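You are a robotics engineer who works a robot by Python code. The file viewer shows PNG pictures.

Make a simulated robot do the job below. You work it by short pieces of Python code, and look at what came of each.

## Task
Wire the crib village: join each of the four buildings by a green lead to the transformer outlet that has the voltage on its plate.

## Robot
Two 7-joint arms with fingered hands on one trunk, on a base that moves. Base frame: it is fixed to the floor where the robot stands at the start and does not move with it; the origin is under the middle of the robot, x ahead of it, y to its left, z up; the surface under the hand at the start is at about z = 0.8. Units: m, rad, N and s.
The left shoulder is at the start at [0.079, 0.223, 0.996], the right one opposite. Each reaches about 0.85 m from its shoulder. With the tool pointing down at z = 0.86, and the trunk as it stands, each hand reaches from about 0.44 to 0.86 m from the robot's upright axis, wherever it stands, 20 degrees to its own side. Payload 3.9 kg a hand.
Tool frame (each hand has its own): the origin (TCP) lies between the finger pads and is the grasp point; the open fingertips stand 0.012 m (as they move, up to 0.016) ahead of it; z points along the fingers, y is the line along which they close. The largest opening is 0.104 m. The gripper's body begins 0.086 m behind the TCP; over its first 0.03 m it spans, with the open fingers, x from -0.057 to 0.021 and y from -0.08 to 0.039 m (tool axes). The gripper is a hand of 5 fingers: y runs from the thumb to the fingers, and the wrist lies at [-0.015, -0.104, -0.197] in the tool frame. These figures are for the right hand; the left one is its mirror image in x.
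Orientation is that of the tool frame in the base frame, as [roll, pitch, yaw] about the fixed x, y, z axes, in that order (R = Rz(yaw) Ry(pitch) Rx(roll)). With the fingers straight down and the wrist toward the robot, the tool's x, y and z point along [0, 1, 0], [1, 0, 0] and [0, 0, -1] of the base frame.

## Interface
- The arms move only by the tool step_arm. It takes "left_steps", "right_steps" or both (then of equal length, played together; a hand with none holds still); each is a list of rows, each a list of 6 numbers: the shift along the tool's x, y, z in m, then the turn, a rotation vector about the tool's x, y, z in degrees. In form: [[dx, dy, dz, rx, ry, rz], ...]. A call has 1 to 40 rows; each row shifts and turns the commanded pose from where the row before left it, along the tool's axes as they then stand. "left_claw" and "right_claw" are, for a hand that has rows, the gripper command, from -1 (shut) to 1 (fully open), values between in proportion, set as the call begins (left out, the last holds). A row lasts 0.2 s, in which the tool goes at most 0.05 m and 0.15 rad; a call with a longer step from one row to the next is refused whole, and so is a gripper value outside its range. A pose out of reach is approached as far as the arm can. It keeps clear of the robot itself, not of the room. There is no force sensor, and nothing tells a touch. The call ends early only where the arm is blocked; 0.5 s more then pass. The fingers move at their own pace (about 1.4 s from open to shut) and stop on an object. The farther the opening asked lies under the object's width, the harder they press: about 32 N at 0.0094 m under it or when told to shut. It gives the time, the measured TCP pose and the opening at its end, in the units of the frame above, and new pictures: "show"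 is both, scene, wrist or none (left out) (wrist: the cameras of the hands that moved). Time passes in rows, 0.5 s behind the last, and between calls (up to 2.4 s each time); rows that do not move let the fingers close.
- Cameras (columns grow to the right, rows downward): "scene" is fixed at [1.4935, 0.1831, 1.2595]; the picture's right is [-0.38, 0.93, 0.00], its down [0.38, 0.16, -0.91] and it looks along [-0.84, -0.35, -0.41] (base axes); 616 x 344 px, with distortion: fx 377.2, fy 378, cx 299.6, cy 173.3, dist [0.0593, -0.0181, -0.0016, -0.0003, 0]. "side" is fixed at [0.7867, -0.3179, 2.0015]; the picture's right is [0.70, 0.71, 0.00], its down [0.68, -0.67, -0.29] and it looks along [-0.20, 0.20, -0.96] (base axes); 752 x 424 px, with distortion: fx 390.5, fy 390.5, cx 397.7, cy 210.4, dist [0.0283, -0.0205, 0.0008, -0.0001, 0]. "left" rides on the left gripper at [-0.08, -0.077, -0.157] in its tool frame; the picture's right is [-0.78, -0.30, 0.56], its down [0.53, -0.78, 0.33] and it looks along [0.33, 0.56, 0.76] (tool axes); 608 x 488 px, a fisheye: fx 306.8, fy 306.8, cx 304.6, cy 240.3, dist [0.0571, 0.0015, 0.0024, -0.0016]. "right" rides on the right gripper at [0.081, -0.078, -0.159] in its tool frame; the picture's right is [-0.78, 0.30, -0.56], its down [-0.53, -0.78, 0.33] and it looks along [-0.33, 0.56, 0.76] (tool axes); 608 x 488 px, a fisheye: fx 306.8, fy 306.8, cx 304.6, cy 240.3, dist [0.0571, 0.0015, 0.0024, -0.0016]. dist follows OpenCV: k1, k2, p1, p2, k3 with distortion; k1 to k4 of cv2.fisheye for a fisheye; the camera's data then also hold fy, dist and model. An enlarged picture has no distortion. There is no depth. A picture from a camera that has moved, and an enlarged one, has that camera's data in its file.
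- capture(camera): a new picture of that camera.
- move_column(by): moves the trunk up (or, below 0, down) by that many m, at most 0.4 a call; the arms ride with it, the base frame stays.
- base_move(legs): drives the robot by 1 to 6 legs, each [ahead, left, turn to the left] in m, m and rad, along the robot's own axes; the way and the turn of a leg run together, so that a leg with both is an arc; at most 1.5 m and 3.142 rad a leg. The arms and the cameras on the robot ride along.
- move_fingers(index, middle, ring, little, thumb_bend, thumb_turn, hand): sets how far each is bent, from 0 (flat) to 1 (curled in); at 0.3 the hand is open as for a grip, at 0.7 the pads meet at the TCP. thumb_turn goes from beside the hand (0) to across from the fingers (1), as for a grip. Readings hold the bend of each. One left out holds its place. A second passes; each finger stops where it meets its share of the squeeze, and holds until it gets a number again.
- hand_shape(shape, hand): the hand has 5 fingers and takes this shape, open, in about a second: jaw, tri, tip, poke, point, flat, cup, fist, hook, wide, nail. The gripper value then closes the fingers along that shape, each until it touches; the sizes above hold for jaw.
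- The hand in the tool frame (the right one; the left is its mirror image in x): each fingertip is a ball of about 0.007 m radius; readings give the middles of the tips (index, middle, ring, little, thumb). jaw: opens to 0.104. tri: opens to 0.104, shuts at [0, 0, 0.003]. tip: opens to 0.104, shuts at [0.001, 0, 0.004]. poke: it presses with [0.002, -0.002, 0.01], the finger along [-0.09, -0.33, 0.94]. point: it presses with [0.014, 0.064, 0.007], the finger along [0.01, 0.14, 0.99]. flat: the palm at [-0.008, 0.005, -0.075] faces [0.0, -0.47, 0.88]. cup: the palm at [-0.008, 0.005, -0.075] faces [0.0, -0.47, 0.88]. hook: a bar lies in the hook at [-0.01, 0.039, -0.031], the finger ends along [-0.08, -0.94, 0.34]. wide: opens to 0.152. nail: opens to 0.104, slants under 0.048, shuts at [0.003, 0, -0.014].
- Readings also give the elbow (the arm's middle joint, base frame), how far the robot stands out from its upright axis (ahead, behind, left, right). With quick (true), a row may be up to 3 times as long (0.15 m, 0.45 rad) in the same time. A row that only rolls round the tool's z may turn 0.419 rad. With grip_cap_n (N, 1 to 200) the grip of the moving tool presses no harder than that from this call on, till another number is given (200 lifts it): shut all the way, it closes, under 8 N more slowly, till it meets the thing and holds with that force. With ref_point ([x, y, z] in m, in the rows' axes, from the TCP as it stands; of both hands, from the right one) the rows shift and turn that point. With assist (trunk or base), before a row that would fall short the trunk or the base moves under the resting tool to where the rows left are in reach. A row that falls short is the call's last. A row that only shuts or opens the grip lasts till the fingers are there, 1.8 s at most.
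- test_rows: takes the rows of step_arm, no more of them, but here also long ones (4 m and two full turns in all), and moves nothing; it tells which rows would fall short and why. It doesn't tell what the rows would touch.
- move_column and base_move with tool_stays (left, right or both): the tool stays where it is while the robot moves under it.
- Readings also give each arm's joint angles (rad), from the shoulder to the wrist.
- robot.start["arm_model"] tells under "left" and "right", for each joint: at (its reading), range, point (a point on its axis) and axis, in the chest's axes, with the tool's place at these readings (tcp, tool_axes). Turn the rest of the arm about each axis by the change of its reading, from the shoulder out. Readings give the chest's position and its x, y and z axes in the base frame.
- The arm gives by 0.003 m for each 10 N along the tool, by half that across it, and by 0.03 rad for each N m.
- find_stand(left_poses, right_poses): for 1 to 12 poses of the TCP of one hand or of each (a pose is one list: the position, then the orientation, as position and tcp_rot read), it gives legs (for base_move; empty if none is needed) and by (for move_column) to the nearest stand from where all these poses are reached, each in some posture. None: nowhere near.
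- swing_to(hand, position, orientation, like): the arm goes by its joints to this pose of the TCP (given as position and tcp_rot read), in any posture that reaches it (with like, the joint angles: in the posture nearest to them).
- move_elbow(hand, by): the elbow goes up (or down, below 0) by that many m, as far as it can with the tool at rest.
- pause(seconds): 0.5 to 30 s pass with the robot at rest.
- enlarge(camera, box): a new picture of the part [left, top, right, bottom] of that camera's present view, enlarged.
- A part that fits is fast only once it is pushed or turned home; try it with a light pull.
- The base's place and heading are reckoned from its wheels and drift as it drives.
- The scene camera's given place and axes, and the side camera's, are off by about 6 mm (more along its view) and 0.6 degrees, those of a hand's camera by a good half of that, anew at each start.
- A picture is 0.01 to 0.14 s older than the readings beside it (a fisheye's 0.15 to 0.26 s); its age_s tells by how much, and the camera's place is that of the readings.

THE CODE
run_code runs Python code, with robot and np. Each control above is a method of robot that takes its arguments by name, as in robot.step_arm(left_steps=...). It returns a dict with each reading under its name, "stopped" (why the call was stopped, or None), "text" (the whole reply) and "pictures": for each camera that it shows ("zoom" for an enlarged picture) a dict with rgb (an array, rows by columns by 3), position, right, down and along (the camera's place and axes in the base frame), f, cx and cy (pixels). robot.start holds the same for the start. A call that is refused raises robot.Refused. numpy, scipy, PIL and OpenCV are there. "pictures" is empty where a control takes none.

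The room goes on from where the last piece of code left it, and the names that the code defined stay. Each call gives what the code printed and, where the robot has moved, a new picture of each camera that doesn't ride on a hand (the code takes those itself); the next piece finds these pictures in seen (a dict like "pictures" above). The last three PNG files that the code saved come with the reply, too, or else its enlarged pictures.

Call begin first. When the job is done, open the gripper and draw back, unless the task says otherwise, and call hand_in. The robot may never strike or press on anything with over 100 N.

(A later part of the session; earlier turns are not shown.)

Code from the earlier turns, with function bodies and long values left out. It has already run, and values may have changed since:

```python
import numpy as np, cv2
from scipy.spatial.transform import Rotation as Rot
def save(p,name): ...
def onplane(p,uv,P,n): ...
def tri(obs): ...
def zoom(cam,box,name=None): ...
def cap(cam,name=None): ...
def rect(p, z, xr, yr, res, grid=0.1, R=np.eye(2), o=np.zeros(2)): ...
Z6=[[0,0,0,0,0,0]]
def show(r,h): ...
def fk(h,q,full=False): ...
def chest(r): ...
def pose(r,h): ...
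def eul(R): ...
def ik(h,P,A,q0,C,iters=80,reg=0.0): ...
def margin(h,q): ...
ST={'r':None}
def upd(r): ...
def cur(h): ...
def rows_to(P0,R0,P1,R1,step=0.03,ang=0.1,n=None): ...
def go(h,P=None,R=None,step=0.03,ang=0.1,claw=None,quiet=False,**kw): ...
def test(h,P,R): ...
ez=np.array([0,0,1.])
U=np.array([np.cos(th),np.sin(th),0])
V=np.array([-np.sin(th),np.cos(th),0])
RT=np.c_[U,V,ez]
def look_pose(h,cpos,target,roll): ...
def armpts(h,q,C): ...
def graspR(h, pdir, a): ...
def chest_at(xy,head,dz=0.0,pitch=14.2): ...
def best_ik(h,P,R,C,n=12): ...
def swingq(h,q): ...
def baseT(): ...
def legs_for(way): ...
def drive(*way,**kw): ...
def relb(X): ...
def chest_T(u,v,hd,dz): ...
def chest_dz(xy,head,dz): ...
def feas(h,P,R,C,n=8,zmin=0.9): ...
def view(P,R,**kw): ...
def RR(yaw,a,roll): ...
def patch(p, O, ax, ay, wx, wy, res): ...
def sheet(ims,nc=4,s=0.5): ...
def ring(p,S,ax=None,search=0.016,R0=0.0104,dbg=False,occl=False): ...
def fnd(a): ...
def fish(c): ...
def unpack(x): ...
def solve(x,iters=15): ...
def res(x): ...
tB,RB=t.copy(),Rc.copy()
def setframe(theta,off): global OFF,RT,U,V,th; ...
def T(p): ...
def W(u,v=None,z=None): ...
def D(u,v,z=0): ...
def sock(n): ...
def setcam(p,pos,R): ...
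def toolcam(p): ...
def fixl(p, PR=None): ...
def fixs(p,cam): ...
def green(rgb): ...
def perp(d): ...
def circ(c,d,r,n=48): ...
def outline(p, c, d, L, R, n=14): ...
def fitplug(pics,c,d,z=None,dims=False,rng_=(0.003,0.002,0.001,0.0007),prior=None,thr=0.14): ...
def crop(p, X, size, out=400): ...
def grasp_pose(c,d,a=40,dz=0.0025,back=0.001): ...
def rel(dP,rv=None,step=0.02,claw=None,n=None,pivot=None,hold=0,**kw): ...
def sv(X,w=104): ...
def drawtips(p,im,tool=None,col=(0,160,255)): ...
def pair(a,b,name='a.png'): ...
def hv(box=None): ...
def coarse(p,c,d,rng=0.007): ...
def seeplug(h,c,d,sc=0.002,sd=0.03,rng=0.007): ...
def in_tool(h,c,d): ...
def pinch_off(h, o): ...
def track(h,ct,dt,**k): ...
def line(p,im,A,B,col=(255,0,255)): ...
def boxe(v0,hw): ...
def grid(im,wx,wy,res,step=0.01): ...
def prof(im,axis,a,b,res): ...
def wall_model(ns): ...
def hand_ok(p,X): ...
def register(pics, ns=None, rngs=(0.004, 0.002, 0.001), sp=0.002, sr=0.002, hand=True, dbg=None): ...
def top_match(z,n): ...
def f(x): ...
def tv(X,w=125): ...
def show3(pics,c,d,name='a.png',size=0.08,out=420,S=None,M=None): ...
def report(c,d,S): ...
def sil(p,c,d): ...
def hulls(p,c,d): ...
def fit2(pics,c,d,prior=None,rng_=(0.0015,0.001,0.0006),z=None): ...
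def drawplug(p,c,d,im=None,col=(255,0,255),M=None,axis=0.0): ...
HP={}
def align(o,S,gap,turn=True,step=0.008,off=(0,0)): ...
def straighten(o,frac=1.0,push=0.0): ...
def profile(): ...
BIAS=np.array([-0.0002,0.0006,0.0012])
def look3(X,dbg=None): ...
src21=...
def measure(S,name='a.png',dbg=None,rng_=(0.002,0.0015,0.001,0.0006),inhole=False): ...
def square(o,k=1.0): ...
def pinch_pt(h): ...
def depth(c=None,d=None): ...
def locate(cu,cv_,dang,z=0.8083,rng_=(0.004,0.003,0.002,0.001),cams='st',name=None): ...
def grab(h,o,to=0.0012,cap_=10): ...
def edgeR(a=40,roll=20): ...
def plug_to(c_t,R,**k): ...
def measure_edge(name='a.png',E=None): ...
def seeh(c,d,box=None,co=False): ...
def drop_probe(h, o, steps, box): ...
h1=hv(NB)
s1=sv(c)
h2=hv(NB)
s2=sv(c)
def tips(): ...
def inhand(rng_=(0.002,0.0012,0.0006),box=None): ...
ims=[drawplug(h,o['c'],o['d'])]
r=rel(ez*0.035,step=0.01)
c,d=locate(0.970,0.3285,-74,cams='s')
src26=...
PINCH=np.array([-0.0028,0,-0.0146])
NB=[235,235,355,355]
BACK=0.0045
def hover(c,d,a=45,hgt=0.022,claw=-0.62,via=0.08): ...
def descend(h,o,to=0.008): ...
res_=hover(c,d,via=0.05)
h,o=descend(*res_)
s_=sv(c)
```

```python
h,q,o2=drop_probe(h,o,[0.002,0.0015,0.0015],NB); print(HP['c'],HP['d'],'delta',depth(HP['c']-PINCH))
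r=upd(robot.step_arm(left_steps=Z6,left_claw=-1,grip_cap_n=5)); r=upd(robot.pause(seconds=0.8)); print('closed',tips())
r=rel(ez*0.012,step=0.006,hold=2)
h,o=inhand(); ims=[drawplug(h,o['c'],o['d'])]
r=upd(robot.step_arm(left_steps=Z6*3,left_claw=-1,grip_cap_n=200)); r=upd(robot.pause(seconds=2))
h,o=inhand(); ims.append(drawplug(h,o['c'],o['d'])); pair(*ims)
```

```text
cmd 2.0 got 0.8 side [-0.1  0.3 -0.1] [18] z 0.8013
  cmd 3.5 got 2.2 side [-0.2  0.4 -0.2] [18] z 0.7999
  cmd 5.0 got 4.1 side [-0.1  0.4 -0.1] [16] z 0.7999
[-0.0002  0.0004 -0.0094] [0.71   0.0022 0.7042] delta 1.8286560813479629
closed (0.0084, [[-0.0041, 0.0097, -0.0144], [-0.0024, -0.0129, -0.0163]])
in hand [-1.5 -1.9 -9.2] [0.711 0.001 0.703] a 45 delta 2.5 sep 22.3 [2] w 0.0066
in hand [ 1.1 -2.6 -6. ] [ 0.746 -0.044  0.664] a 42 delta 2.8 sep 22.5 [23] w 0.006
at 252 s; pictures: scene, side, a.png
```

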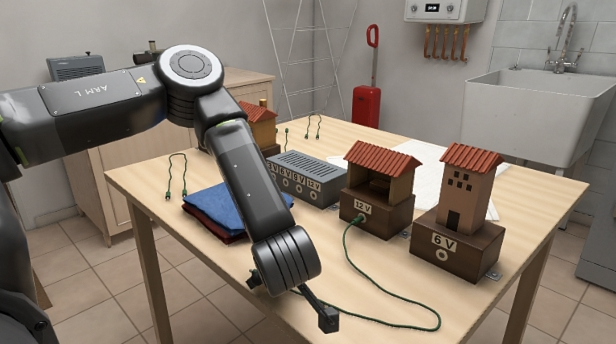

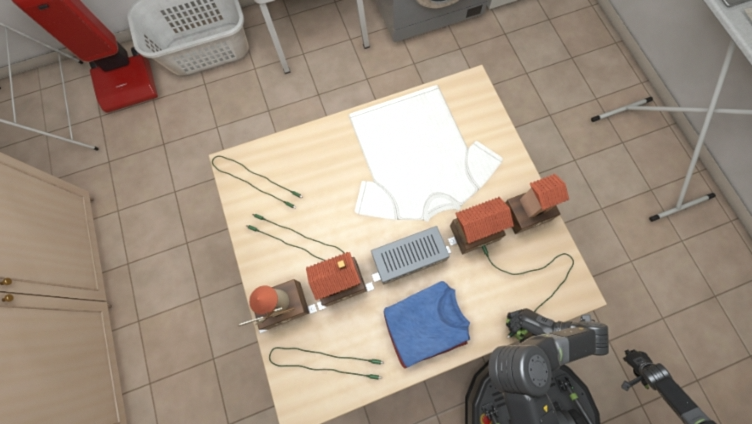

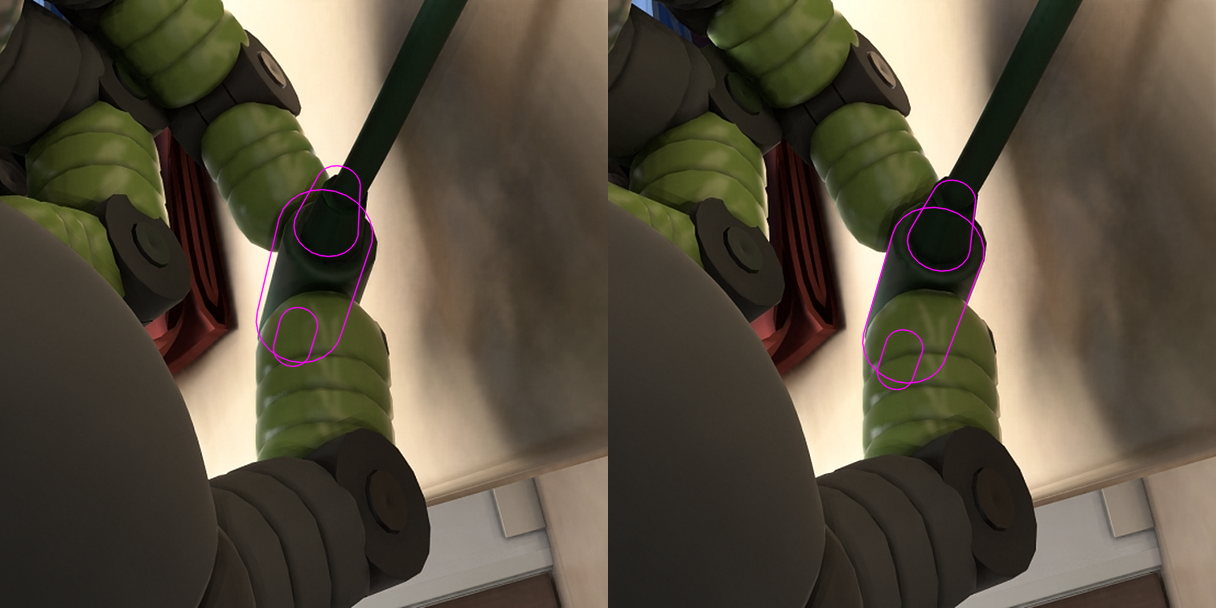

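```python
src27=r'''
def insR(a=None):
    # hand attitude that points the held plug along -U, level
    d=HP['d']/np.linalg.norm(HP['d']); a_=np.degrees(np.arctan2(d[2],d[0])) if a is None else a
    R=graspR('left',-U,a_); w=R@d; return Rot.from_rotvec(np.cross(w,-U)*(1 if a is None else 0)).as_matrix()@R
def look3(X,dbg=None):
    pf=fixl(cap('left')); h=hv([230,225,360,355]); b=RT@BIAS
    for p in (pf,h): p['position']=p['position']+b; p['read']=p['tool']; p['tool']=(p['tool'][0]+b,p['tool'][1])
    (pf,h),x,info=register([pf,h],dbg=dbg,rngs=(0.003,0.0015,0.0007),sp=0.001,sr=0.0015); print(info)
    return h,sv(X),tv(X)
HPOLY=np.array([(0,300),(75,292),(145,230),(200,189),(226,191),(245,208),(290,235),(308,270),(310,300),(320,325),(318,352),(290,362),(255,372),(205,345),(160,420),(135,488),(0,488)],float)
'''
open('util.py','a').write(src27); exec(src27)
S=sock('T12')
P0,R0=cur('left')
r=go('left',P0+0.05*ez,R0,step=0.01); print(tips())
r=plug_to(W(0.87,0.30,0.88),RR(55,45,0),step=0.015,ang=0.07)
r=plug_to(W(0.79,0.23,0.875),insR(),step=0.015,ang=0.07)
h,o=inhand()
if ST['r']['left_grip_width']>0.003:
    r=plug_to(S+U*0.047+0.012*ez,insR(),step=0.01)
    dbg=[]; o=measure(S,dbg=dbg,rng_=(0.004,0.0025,0.0015,0.001,0.0006)); pair(*dbg,'b.png')
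```

```text
left at [ 1.0012 -0.0993  0.86  ] err [ 0.4 -0.7 -0.9] ang [0. 0. 0.] w 0.006 q [1.972, 0.01, -2.112, 1.85, 1.415, -1.909, 1.794]
(0.006, [[-0.0035, 0.0089, -0.0125], [-0.0039, -0.0134, -0.0155]])
left at [ 0.8874 -0.0852  0.8745] err [-1.3412 -1.9845  0.6641] ang [-0.05 -0.19  0.44] w 0.0057 q [2.068, 0.403, -2.244, 2.101, 0.663, -1.351, 1.14]
left at [ 0.7915 -0.1126  0.8696] err [0.6023 2.3094 0.9575] ang [-0.03 -0.12 -0.23] w 0.0058 q [2.196, 0.796, -2.538, 1.716, 0.037, 0.183, 0.756]
in hand [ 0.4 -2.1 -4.8] [ 0.797 -0.016  0.604] a 37 delta 3.6 sep 21.4 [22] w 0.0058
left at [ 0.758  -0.1236  0.8374] err [ 0.2833  0.1065 -0.1851] ang [ 0.28  0.01 -0.1 ] w 0.0058 q [2.068, 0.757, -2.496, 1.518, 0.016, 0.305, 0.808]
reg shift [ 1.1 -0.2 -0. ] rot [-0.06 -0.03  0.09] n [292, 0] inl 290 med 0.30
 n [26, 1, 9] med 0.37 cam [-0.9 -0.4  0.3] in tool [-0.7 -2.2 -5.4] [ 0.768 -0.017  0.641] w 0.0058 tcp [760.1 210.9 838.1]
tip rel socket (u,v,z) mm [26.96 -1.41 10.12]  yaw 0.0 pitch -2.6
at 263 s; pictures: scene, side, a.png, b.png
```

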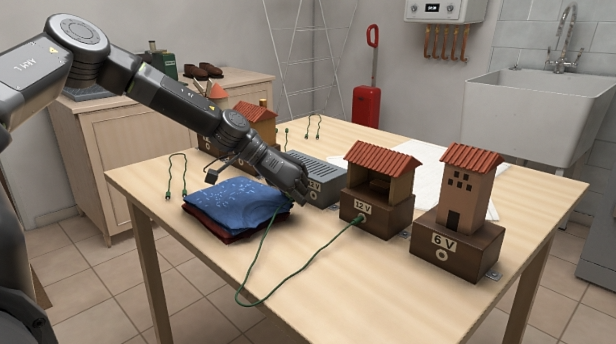

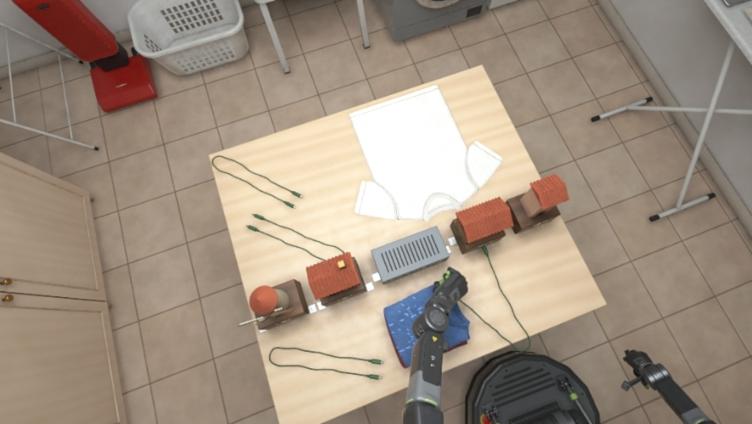

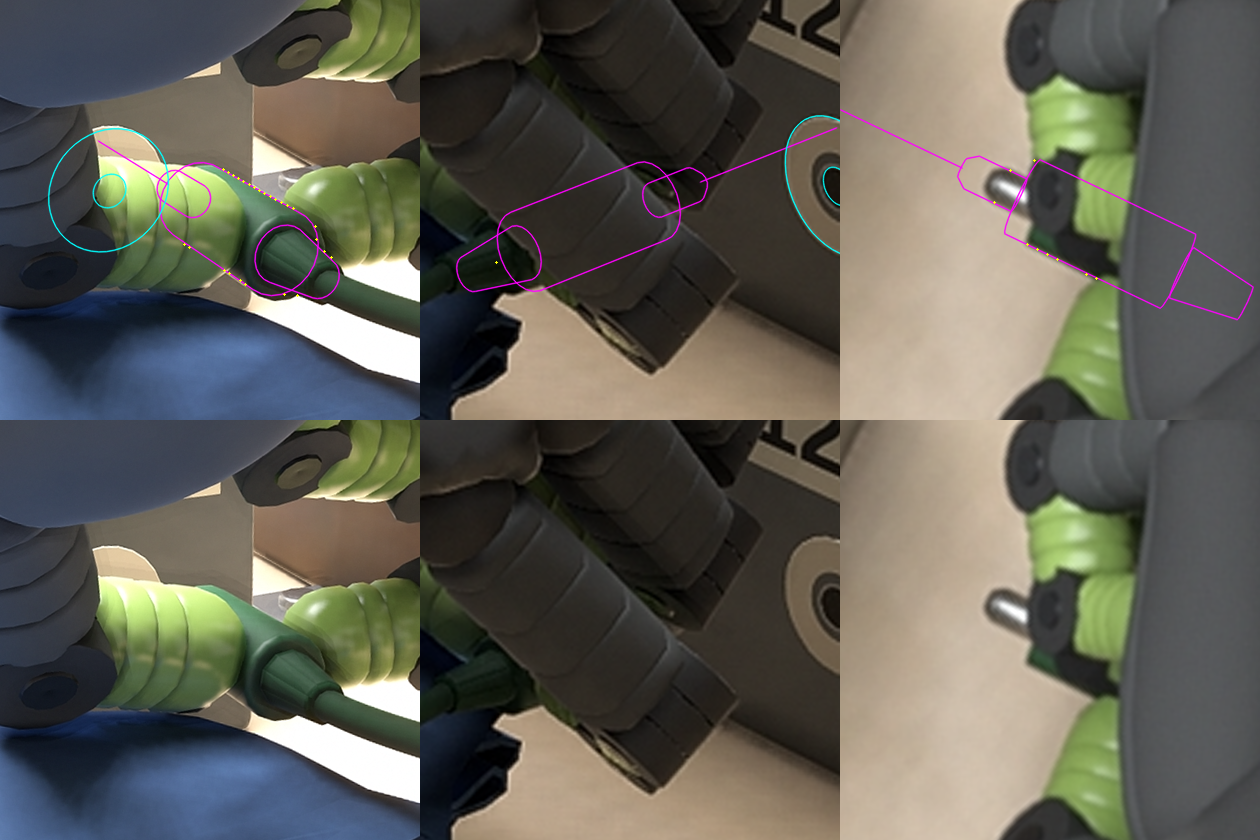

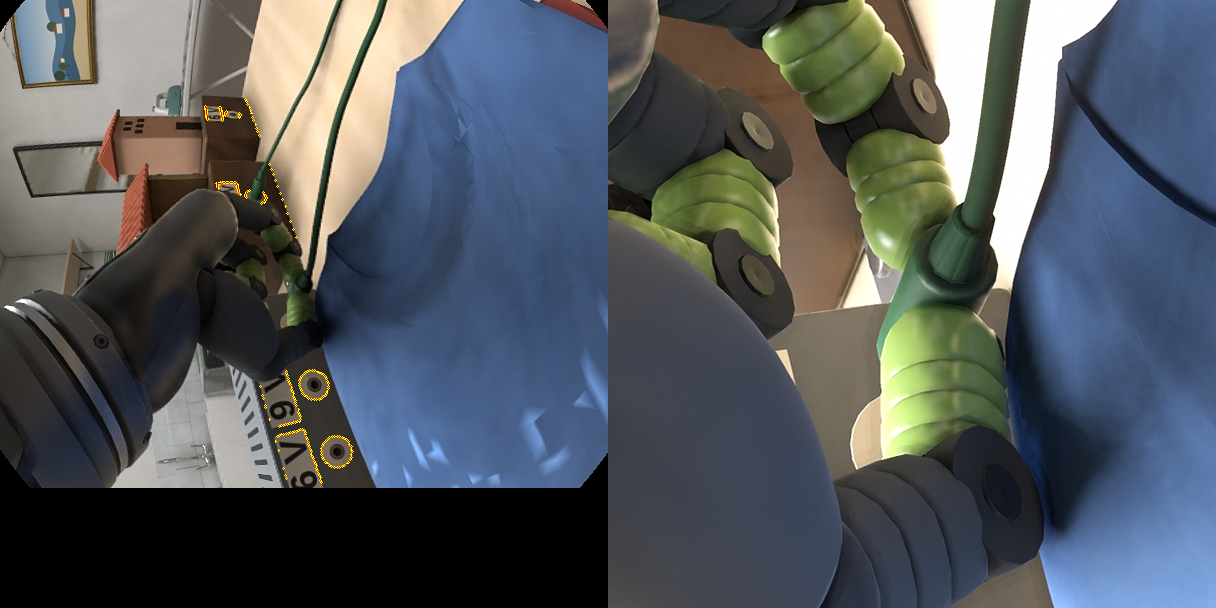

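```python
zb=zoom('side',[370,265,495,385]); za=zoom('scene',[170,165,310,250])
r=rel(-U*0.012+ez*0.006,step=0.005,hold=2)
r=upd(robot.pause(seconds=1))
zc=zoom('scene',[170,165,310,250]); zd=zoom('side',[370,265,495,385])
pair(za['rgb'],zc['rgb'],'a.png'); pair(zb['rgb'],zd['rgb'],'b.png')
```

```text
at 265 s; pictures: scene, side, a.png, b.png
```

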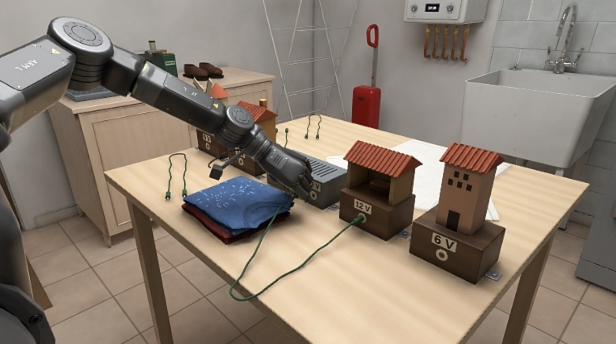

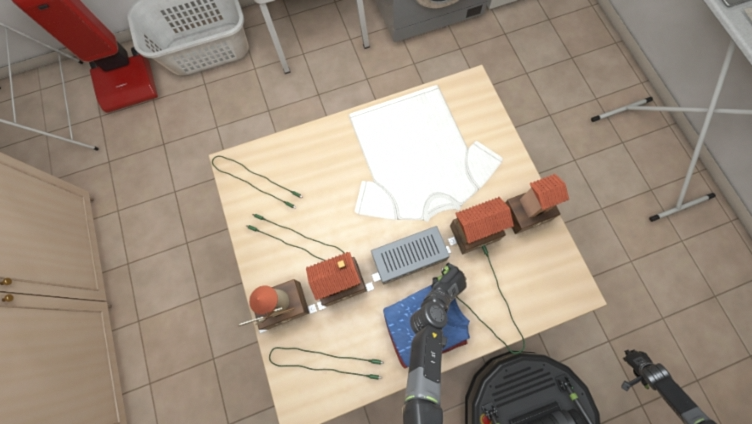

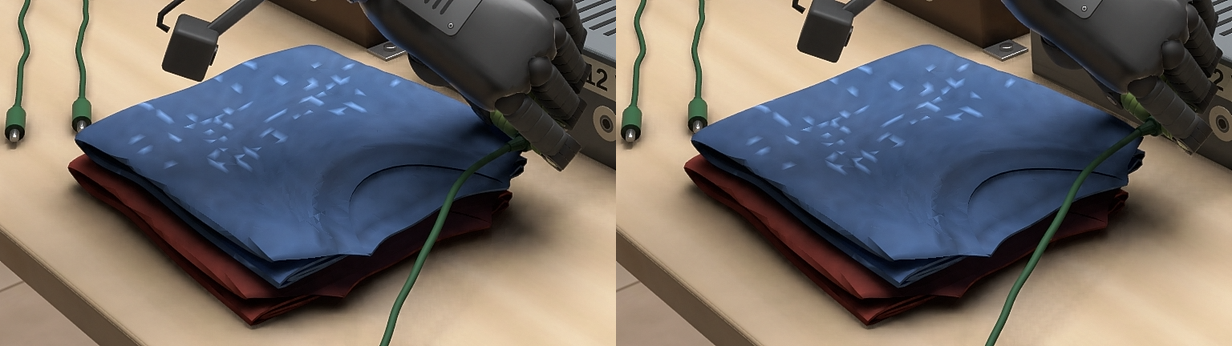

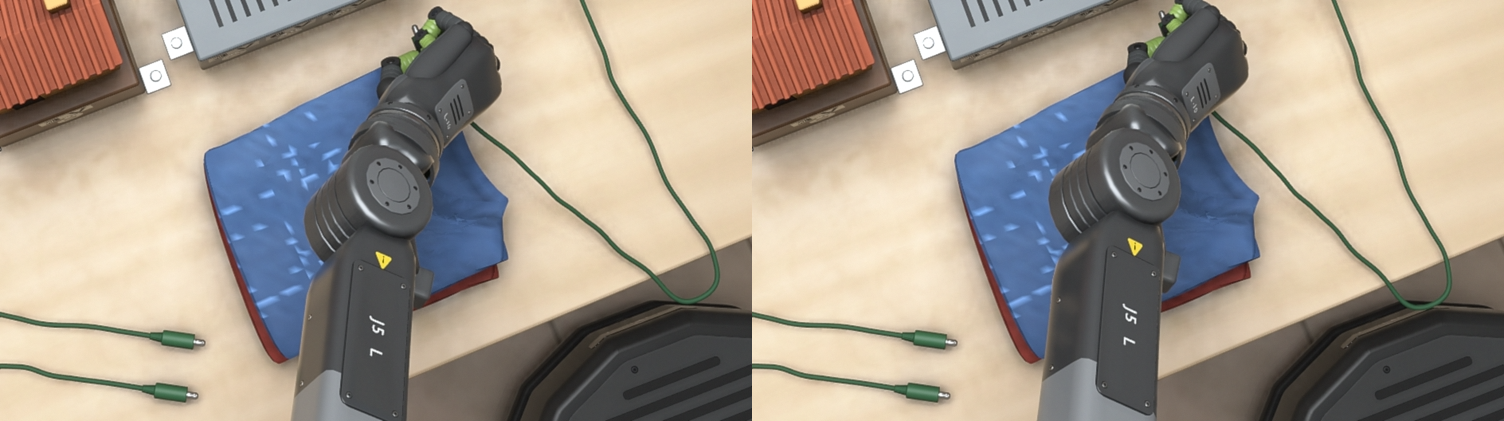

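```python
HP['c']=HP['c']-HP['d']*0.004
o=measure(S,rng_=(0.003,0.002,0.001,0.0006))
```

```text
reg shift [ 1.  -1.2  0.5] rot [-0.08 -0.03  0.05] n [331, 6] inl 333 med 0.29
 n [28, 9, 16] med 0.29 cam [-0.3  0.3  0.6] in tool [-3.2 -3.2 -8.2] [0.782 0.004 0.623] w 0.0058 tcp [748.8 211.2 843.6]
tip rel socket (u,v,z) mm [19.24 -1.71 16.87]  yaw -1.1 pitch -1.5
at 265 s; pictures: a.png
```

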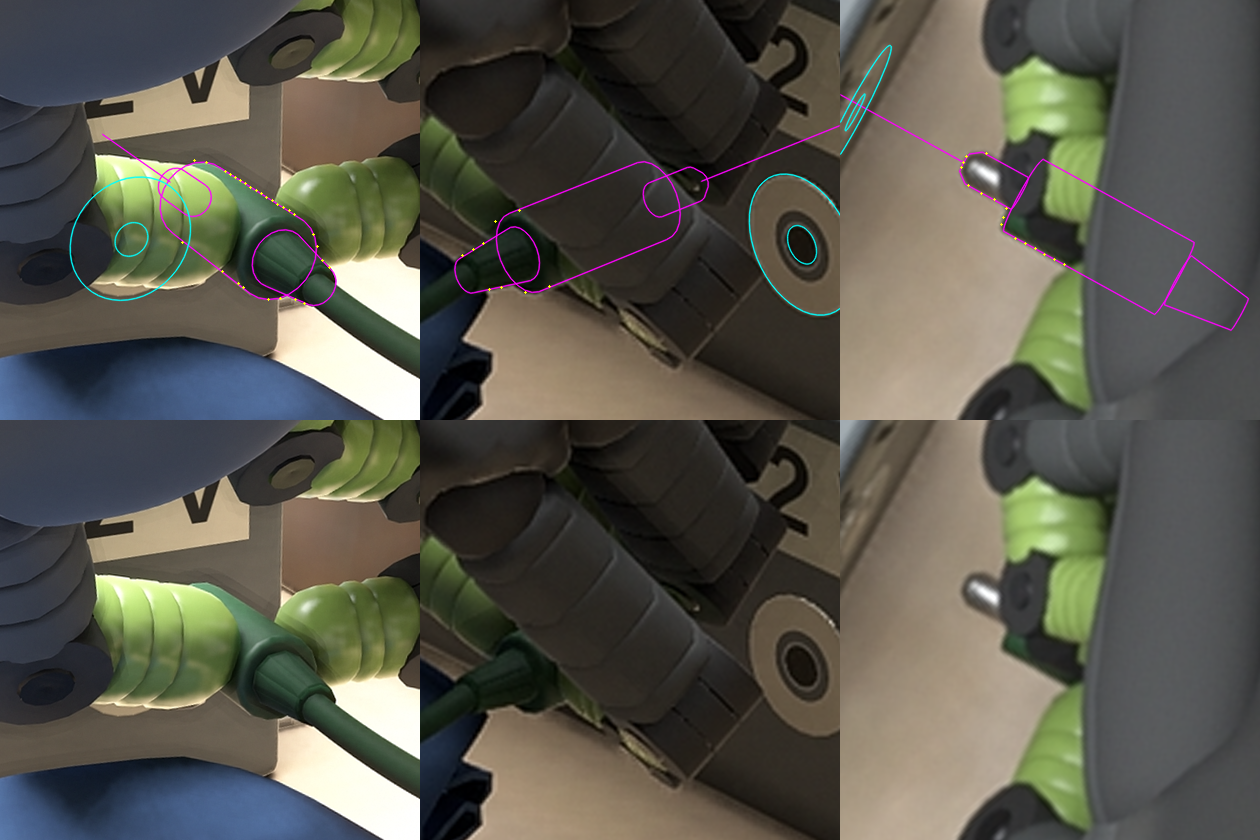

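```python
qa,qb=fixs(zc,'scene'),fixs(zd,'side')
for nm,a_,b_ in [('rear -v corner',(925-616,46),(957-752,150)),('front -v corner',(693-616,133),(1040-752,360)),('collar',(990-616,257),(1257-752,258))]:
    X_,e_=tri([(qa,a_),(qb,b_)]); print(nm,T(X_),e_)
pics=HP['pics']; cq=[crop(p,o['c']+o['d']*0.008,0.06,420) for p in pics]
Pt,Rt=pics[0]['tool']; print('camera',T(Pt+Rt@tB))
big=[crop(p,o['c']+0.03*ez+0.01*V,0.13,600) for p in pics[1:]]
save(np.hstack([b['rgb'] for b in big]),'a.png')
```

```text
rear -v corner [0.7807 0.0097 0.8371] [0.0019 0.0019]
front -v corner [0.9509 0.0166 0.8416] [0.0012 0.0012]
collar [0.924  0.2198 0.8358] [0.0238 0.0238]
camera [0.9147 0.1243 0.9207]
at 265 s; pictures: a.png
```

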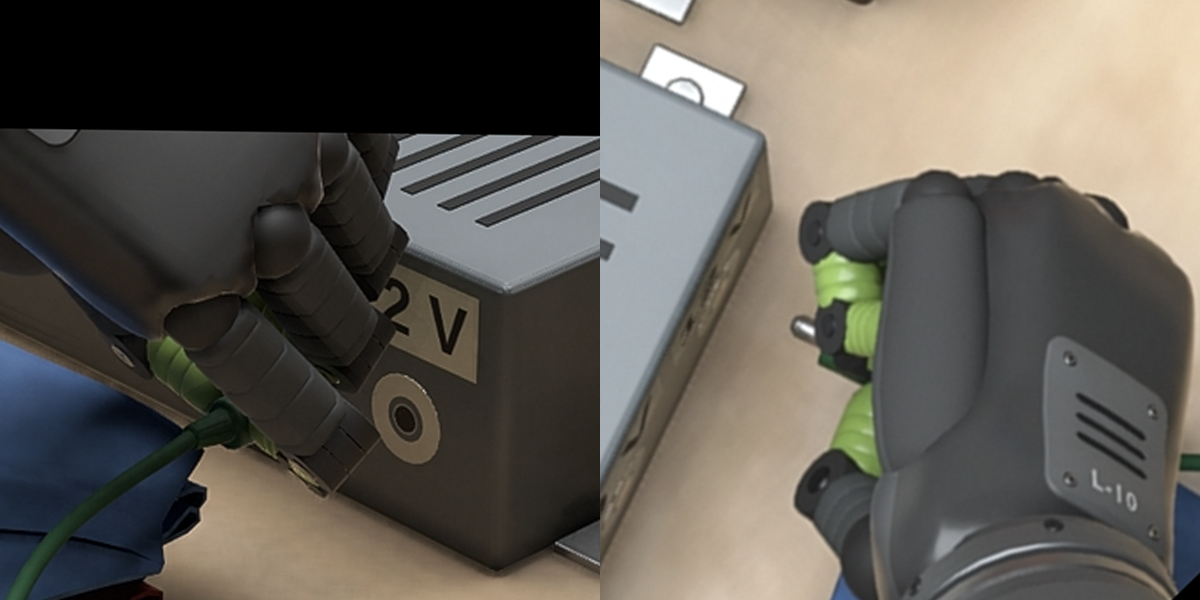

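```python
tip=o['c']+o['d']*0.022
r=rel(-U*0.010,step=0.005)
o['c']=o['c']-U*0.010
align(o,S,0.005,step=0.006); o=measure(S,None)
align(o,S,0.0015); o=measure(S)
```

```text
reg shift [ 1.3 -0.5 -0.6] rot [-0.07 -0.05  0.07] n [303, 0] inl 298 med 0.26
 n [21, 7, 19] med 0.29 cam [-0.2  0.2  0.7] in tool [-2.7 -3.3 -7.8] [ 0.767 -0.034  0.641] w 0.0058 tcp [734.2 213.3 825.9]
tip rel socket (u,v,z) mm [ 4.2  -0.72 -0.97]  yaw 2.1 pitch -1.3
reg shift [ 1.4  1.  -0.7] rot [ 0.19 -0.07  0.22] n [293, 0] inl 288 med 0.41
 n [22, 5, 18] med 0.17 cam [-0.5  0.   0.9] in tool [-3.1 -3.1 -7.1] [ 0.737 -0.05   0.674] w 0.0045 tcp [731.9 213.  827.1]
tip rel socket (u,v,z) mm [ 1.87 -0.78 -1.2 ]  yaw 1.4 pitch -2.3
at 268 s; pictures: scene, side, a.png
```

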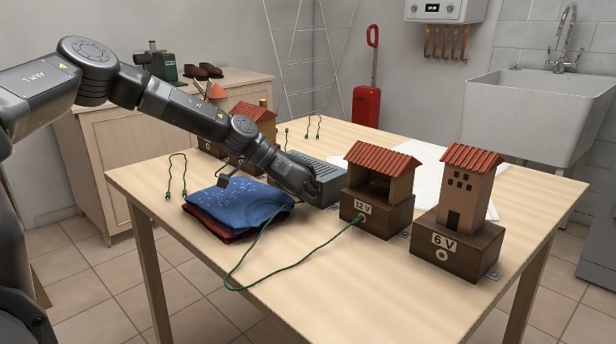

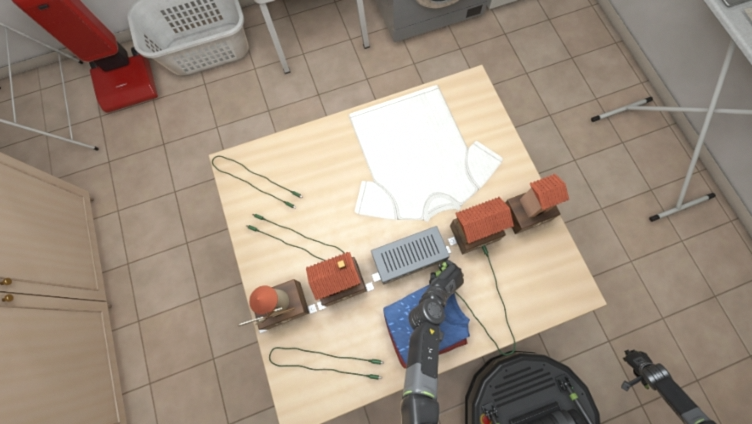

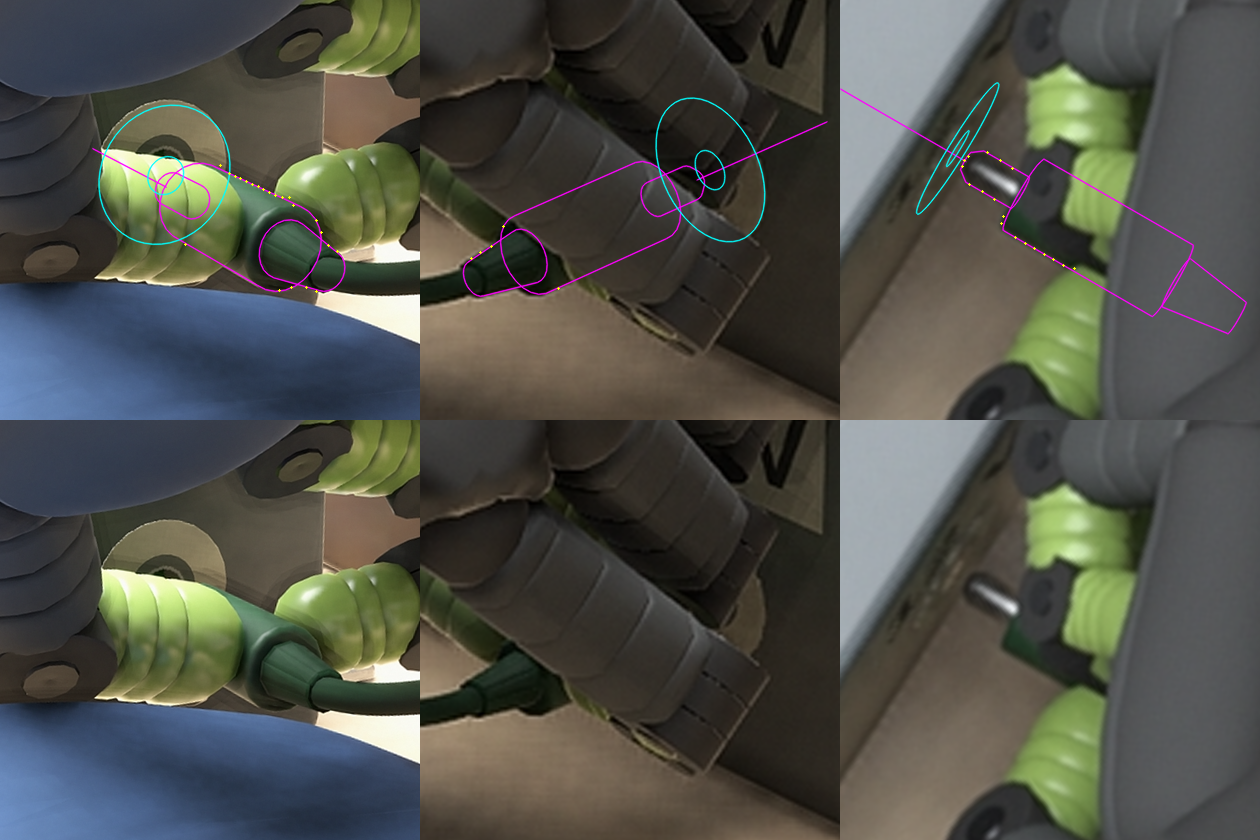

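```python
align(o,S,0.0012,off=(0.0003,0.0004)); o=measure(S,None)
if np.hypot(*o['e'][1:])>0.6:
    align(o,S,0.0008,turn=False); o=measure(S,None)
if np.hypot(*o['e'][1:])<0.9:
    r=rel(-U*(o['e'][0]*1e-3+0.003),step=0.001,hold=1)
o=measure(S); print(tips())
```

```text
reg shift [ 0.3 -0.  -0.3] rot [-0.05 -0.04  0.1 ] n [275, 0] inl 275 med 0.26
 n [21, 5, 16] med 0.32 cam [-0.3  0.   0.6] in tool [-3.3 -3.1 -7.3] [ 0.736 -0.043  0.675] w 0.0045 tcp [730.5 213.9 828.1]
tip rel socket (u,v,z) mm [0.67 0.73 0.42]  yaw -0.7 pitch -0.2
reg shift [0.5 1.1 0.4] rot [-0.04 -0.02  0.05] n [271, 0] inl 268 med 0.28
 n [21, 4, 17] med 0.37 cam [-0.2 -0.3  0.4] in tool [-3.1 -3.1 -7.2] [ 0.744 -0.055  0.666] w 0.0045 tcp [730.7 212.7 827.8]
tip rel socket (u,v,z) mm [ 0.72 -0.84  0.44]  yaw 0.0 pitch 0.5
reg shift [0.4 0.5 0.3] rot [-0.05 -0.02  0.07] n [269, 0] inl 265 med 0.29
 n [17, 3, 21] med 0.37 cam [0.3 1.1 0.6] in tool [-2.6 -3.8 -7.3] [ 0.75  -0.065  0.659] w 0.0045 tcp [731.1 213.4 827.9]
tip rel socket (u,v,z) mm [ 0.72 -1.01  1.11]  yaw 0.6 pitch 1.0
(0.0045, [[-0.0065, 0.0087, -0.0131], [-0.0064, -0.0128, -0.0147]])
at 269 s; pictures: scene, side, a.png
```

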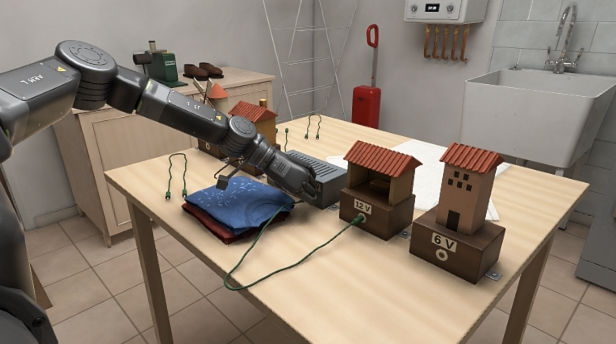

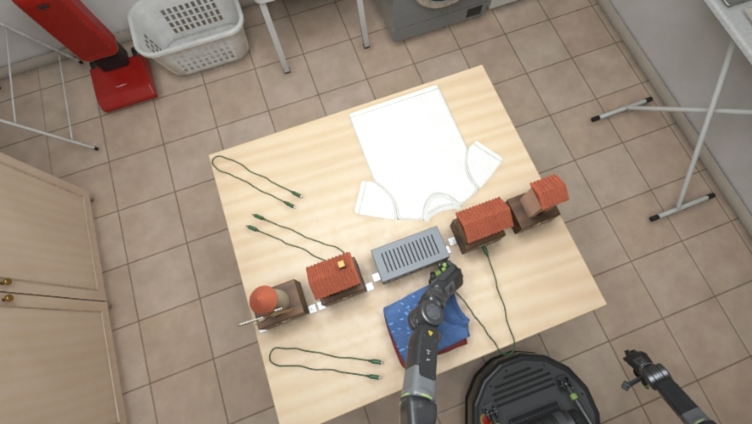

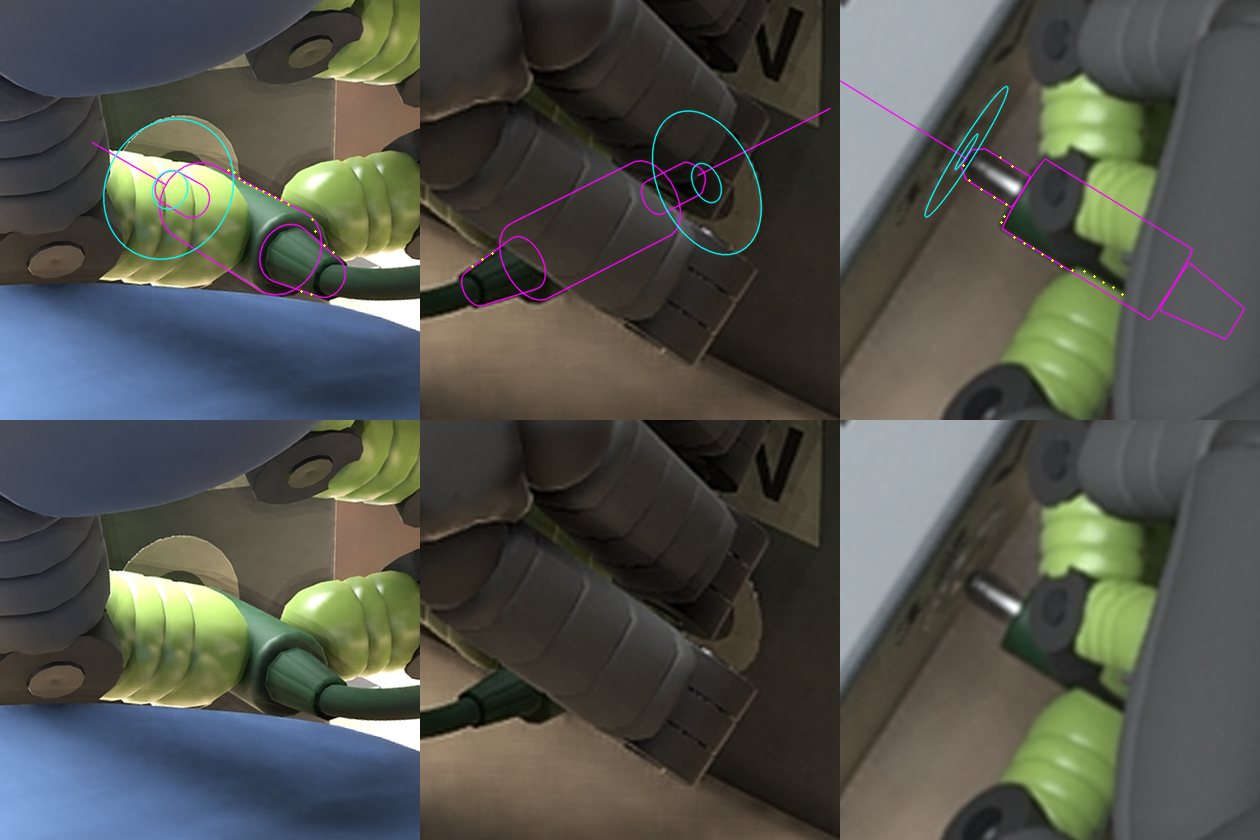

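```python
s21=src21.replace("inhole=False):","inhole=False,free=0.0004):").replace("rng_=rng_,free=0.0007)","rng_=rng_,free=free)"); exec(s21); open('util.py','a').write(s21)
r=rel(V*0.0007-ez*0.0003,hold=0)
r=rel(-U*0.004,step=0.001,hold=1)
o=measure(S); print(tips())
```

```text
reg shift [ 1.1  0.5 -0.3] rot [-0.04 -0.04  0.07] n [275, 0] inl 270 med 0.27
 n [22, 3, 18] med 0.20 cam [-0.1  0.1  0.3] in tool [-2.4 -3.1 -7.2] [ 0.732 -0.094  0.675] w 0.0043 tcp [728.6 214.3 827.4]
tip rel socket (u,v,z) mm [-1.97  0.1   0.21]  yaw 2.2 pitch -0.5
(0.0043, [[-0.0035, 0.0091, -0.0133], [-0.0064, -0.0128, -0.0147]])
at 272 s; pictures: scene, side, a.png
```

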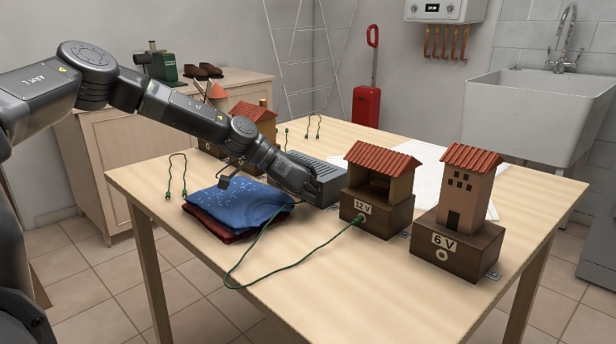

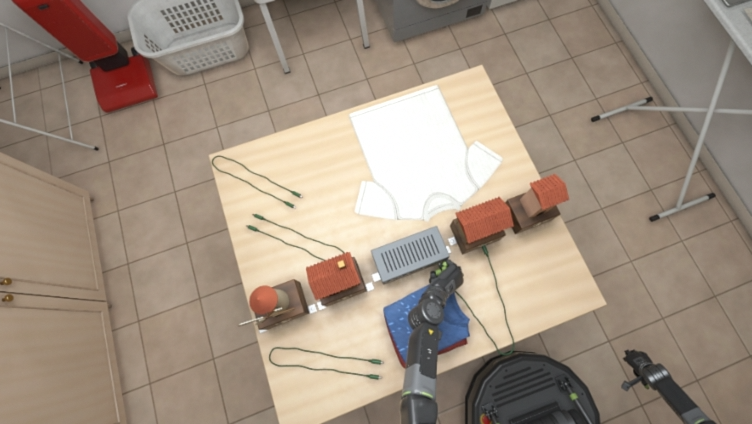

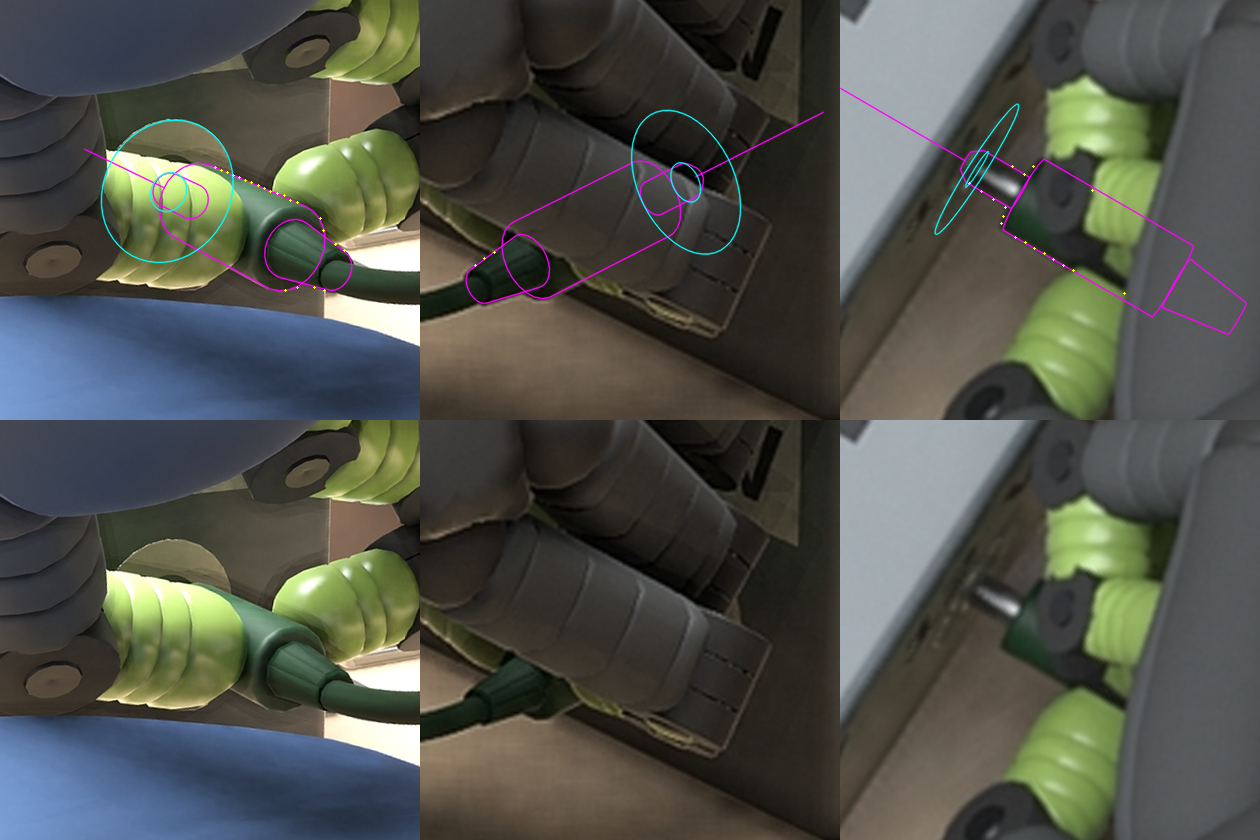

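```python
s=open('util.py').read()
import re
for nm in ['def go','def rel','def align','def test','def graspR','def RR','def hv','def sv','def show(','def cap','def zoom','def save','def tips','def relb','def feas','def armpts']:
    idx=[m.start() for m in re.finditer(re.escape(nm),s)]
    if idx:
        i=idx[-1]; j=s.find('\ndef ',i+3); print(s[i:j][:1100]); 
    else: print('--',nm)
o=measure(S,inhole=True)
```

```text
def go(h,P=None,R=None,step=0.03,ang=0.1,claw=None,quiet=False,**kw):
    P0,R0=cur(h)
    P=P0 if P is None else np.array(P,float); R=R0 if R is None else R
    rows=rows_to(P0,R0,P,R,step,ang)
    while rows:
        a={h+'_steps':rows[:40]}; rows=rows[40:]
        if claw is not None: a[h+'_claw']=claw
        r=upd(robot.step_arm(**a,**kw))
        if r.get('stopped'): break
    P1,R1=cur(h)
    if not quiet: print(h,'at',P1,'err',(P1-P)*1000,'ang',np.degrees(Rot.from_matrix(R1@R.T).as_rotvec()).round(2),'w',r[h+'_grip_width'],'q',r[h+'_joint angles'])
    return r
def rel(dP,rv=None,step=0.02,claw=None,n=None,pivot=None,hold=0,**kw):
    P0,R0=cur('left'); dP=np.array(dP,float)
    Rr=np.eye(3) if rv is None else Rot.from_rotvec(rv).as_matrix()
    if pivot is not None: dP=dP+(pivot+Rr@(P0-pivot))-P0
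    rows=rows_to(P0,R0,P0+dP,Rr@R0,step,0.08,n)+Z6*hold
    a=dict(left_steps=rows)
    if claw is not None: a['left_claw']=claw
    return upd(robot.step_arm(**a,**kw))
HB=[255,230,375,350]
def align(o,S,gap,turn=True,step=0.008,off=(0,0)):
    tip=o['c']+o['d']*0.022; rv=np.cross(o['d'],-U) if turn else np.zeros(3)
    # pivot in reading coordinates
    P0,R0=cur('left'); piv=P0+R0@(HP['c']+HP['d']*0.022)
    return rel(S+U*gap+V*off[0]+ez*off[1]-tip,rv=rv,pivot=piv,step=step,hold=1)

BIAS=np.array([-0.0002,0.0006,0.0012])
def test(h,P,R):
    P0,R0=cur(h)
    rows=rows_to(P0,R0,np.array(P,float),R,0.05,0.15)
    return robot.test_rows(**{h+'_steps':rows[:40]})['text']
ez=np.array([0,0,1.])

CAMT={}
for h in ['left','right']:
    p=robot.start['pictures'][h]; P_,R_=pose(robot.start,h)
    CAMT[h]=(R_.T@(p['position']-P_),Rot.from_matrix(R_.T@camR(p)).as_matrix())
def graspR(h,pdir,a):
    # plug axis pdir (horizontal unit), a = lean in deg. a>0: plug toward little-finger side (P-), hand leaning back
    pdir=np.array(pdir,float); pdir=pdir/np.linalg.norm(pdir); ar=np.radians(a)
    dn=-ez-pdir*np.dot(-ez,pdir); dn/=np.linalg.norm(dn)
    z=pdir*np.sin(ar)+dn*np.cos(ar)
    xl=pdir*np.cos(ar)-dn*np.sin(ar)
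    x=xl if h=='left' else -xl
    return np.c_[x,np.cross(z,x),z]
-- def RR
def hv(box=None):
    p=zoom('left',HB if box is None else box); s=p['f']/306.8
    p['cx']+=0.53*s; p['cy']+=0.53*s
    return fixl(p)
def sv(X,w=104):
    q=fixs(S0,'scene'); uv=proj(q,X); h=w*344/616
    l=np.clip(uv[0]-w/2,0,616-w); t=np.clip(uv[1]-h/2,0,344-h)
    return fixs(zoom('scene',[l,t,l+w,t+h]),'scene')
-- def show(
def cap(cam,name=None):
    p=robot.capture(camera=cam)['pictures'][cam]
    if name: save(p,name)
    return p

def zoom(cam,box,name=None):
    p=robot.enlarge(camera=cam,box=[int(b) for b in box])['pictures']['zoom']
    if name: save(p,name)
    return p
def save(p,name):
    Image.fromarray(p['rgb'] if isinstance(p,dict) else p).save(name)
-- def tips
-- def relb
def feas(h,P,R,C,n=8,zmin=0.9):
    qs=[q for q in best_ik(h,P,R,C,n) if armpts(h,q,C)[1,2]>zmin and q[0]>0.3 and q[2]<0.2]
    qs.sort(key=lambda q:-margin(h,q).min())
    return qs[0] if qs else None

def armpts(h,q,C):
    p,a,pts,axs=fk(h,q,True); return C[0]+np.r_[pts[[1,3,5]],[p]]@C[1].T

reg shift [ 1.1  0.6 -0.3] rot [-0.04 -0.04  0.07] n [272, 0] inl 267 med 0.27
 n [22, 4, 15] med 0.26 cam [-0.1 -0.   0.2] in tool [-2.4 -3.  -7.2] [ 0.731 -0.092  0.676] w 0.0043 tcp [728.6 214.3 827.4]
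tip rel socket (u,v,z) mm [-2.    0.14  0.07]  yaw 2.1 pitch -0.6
at 272 s; pictures: a.png
```

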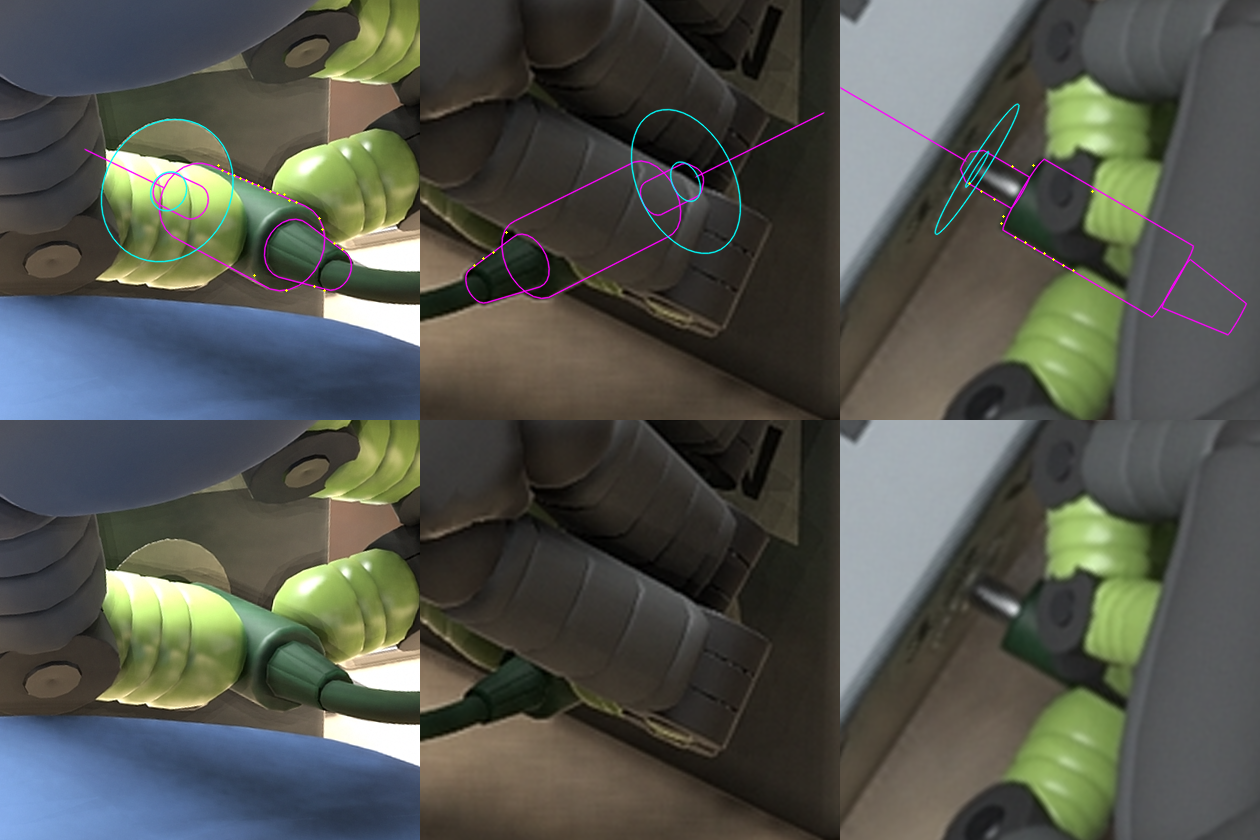

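```python
a=cap('scene'); b=cap('side'); c_=cap('left')
save(np.vstack([cv2.resize(a['rgb'],(1232,688)),cv2.resize(b['rgb'],(1232,695))]),'a.png')
save(np.hstack([cv2.resize(sv(S,200)['rgb'],(752,424)),tv(S,140)['rgb']]),'b.png'); save(c_,'c.png')
print({k:v for k,v in ST['r'].items() if k not in ('pictures','text')})
```

```text
Traceback (most recent call last):
  File "code107", line 3, in <module>
    save(np.hstack([cv2.resize(sv(S,200)['rgb'],(752,424)),tv(S,140)['rgb']]),'b.png'); save(c_,'c.png')
         ~~~~~~~~~^^^^^^^^^^^^^^^^^^^^^^^^^^^^^^^^^^^^^^^^^^^^^^^^^^^^^^^^^^^
ValueError: all the input array dimensions except for the concatenation axis must match exactly, but along dimension 0, the array at index 0 has size 424 and the array at index 1 has size 421
at 272 s; pictures: a.png
```

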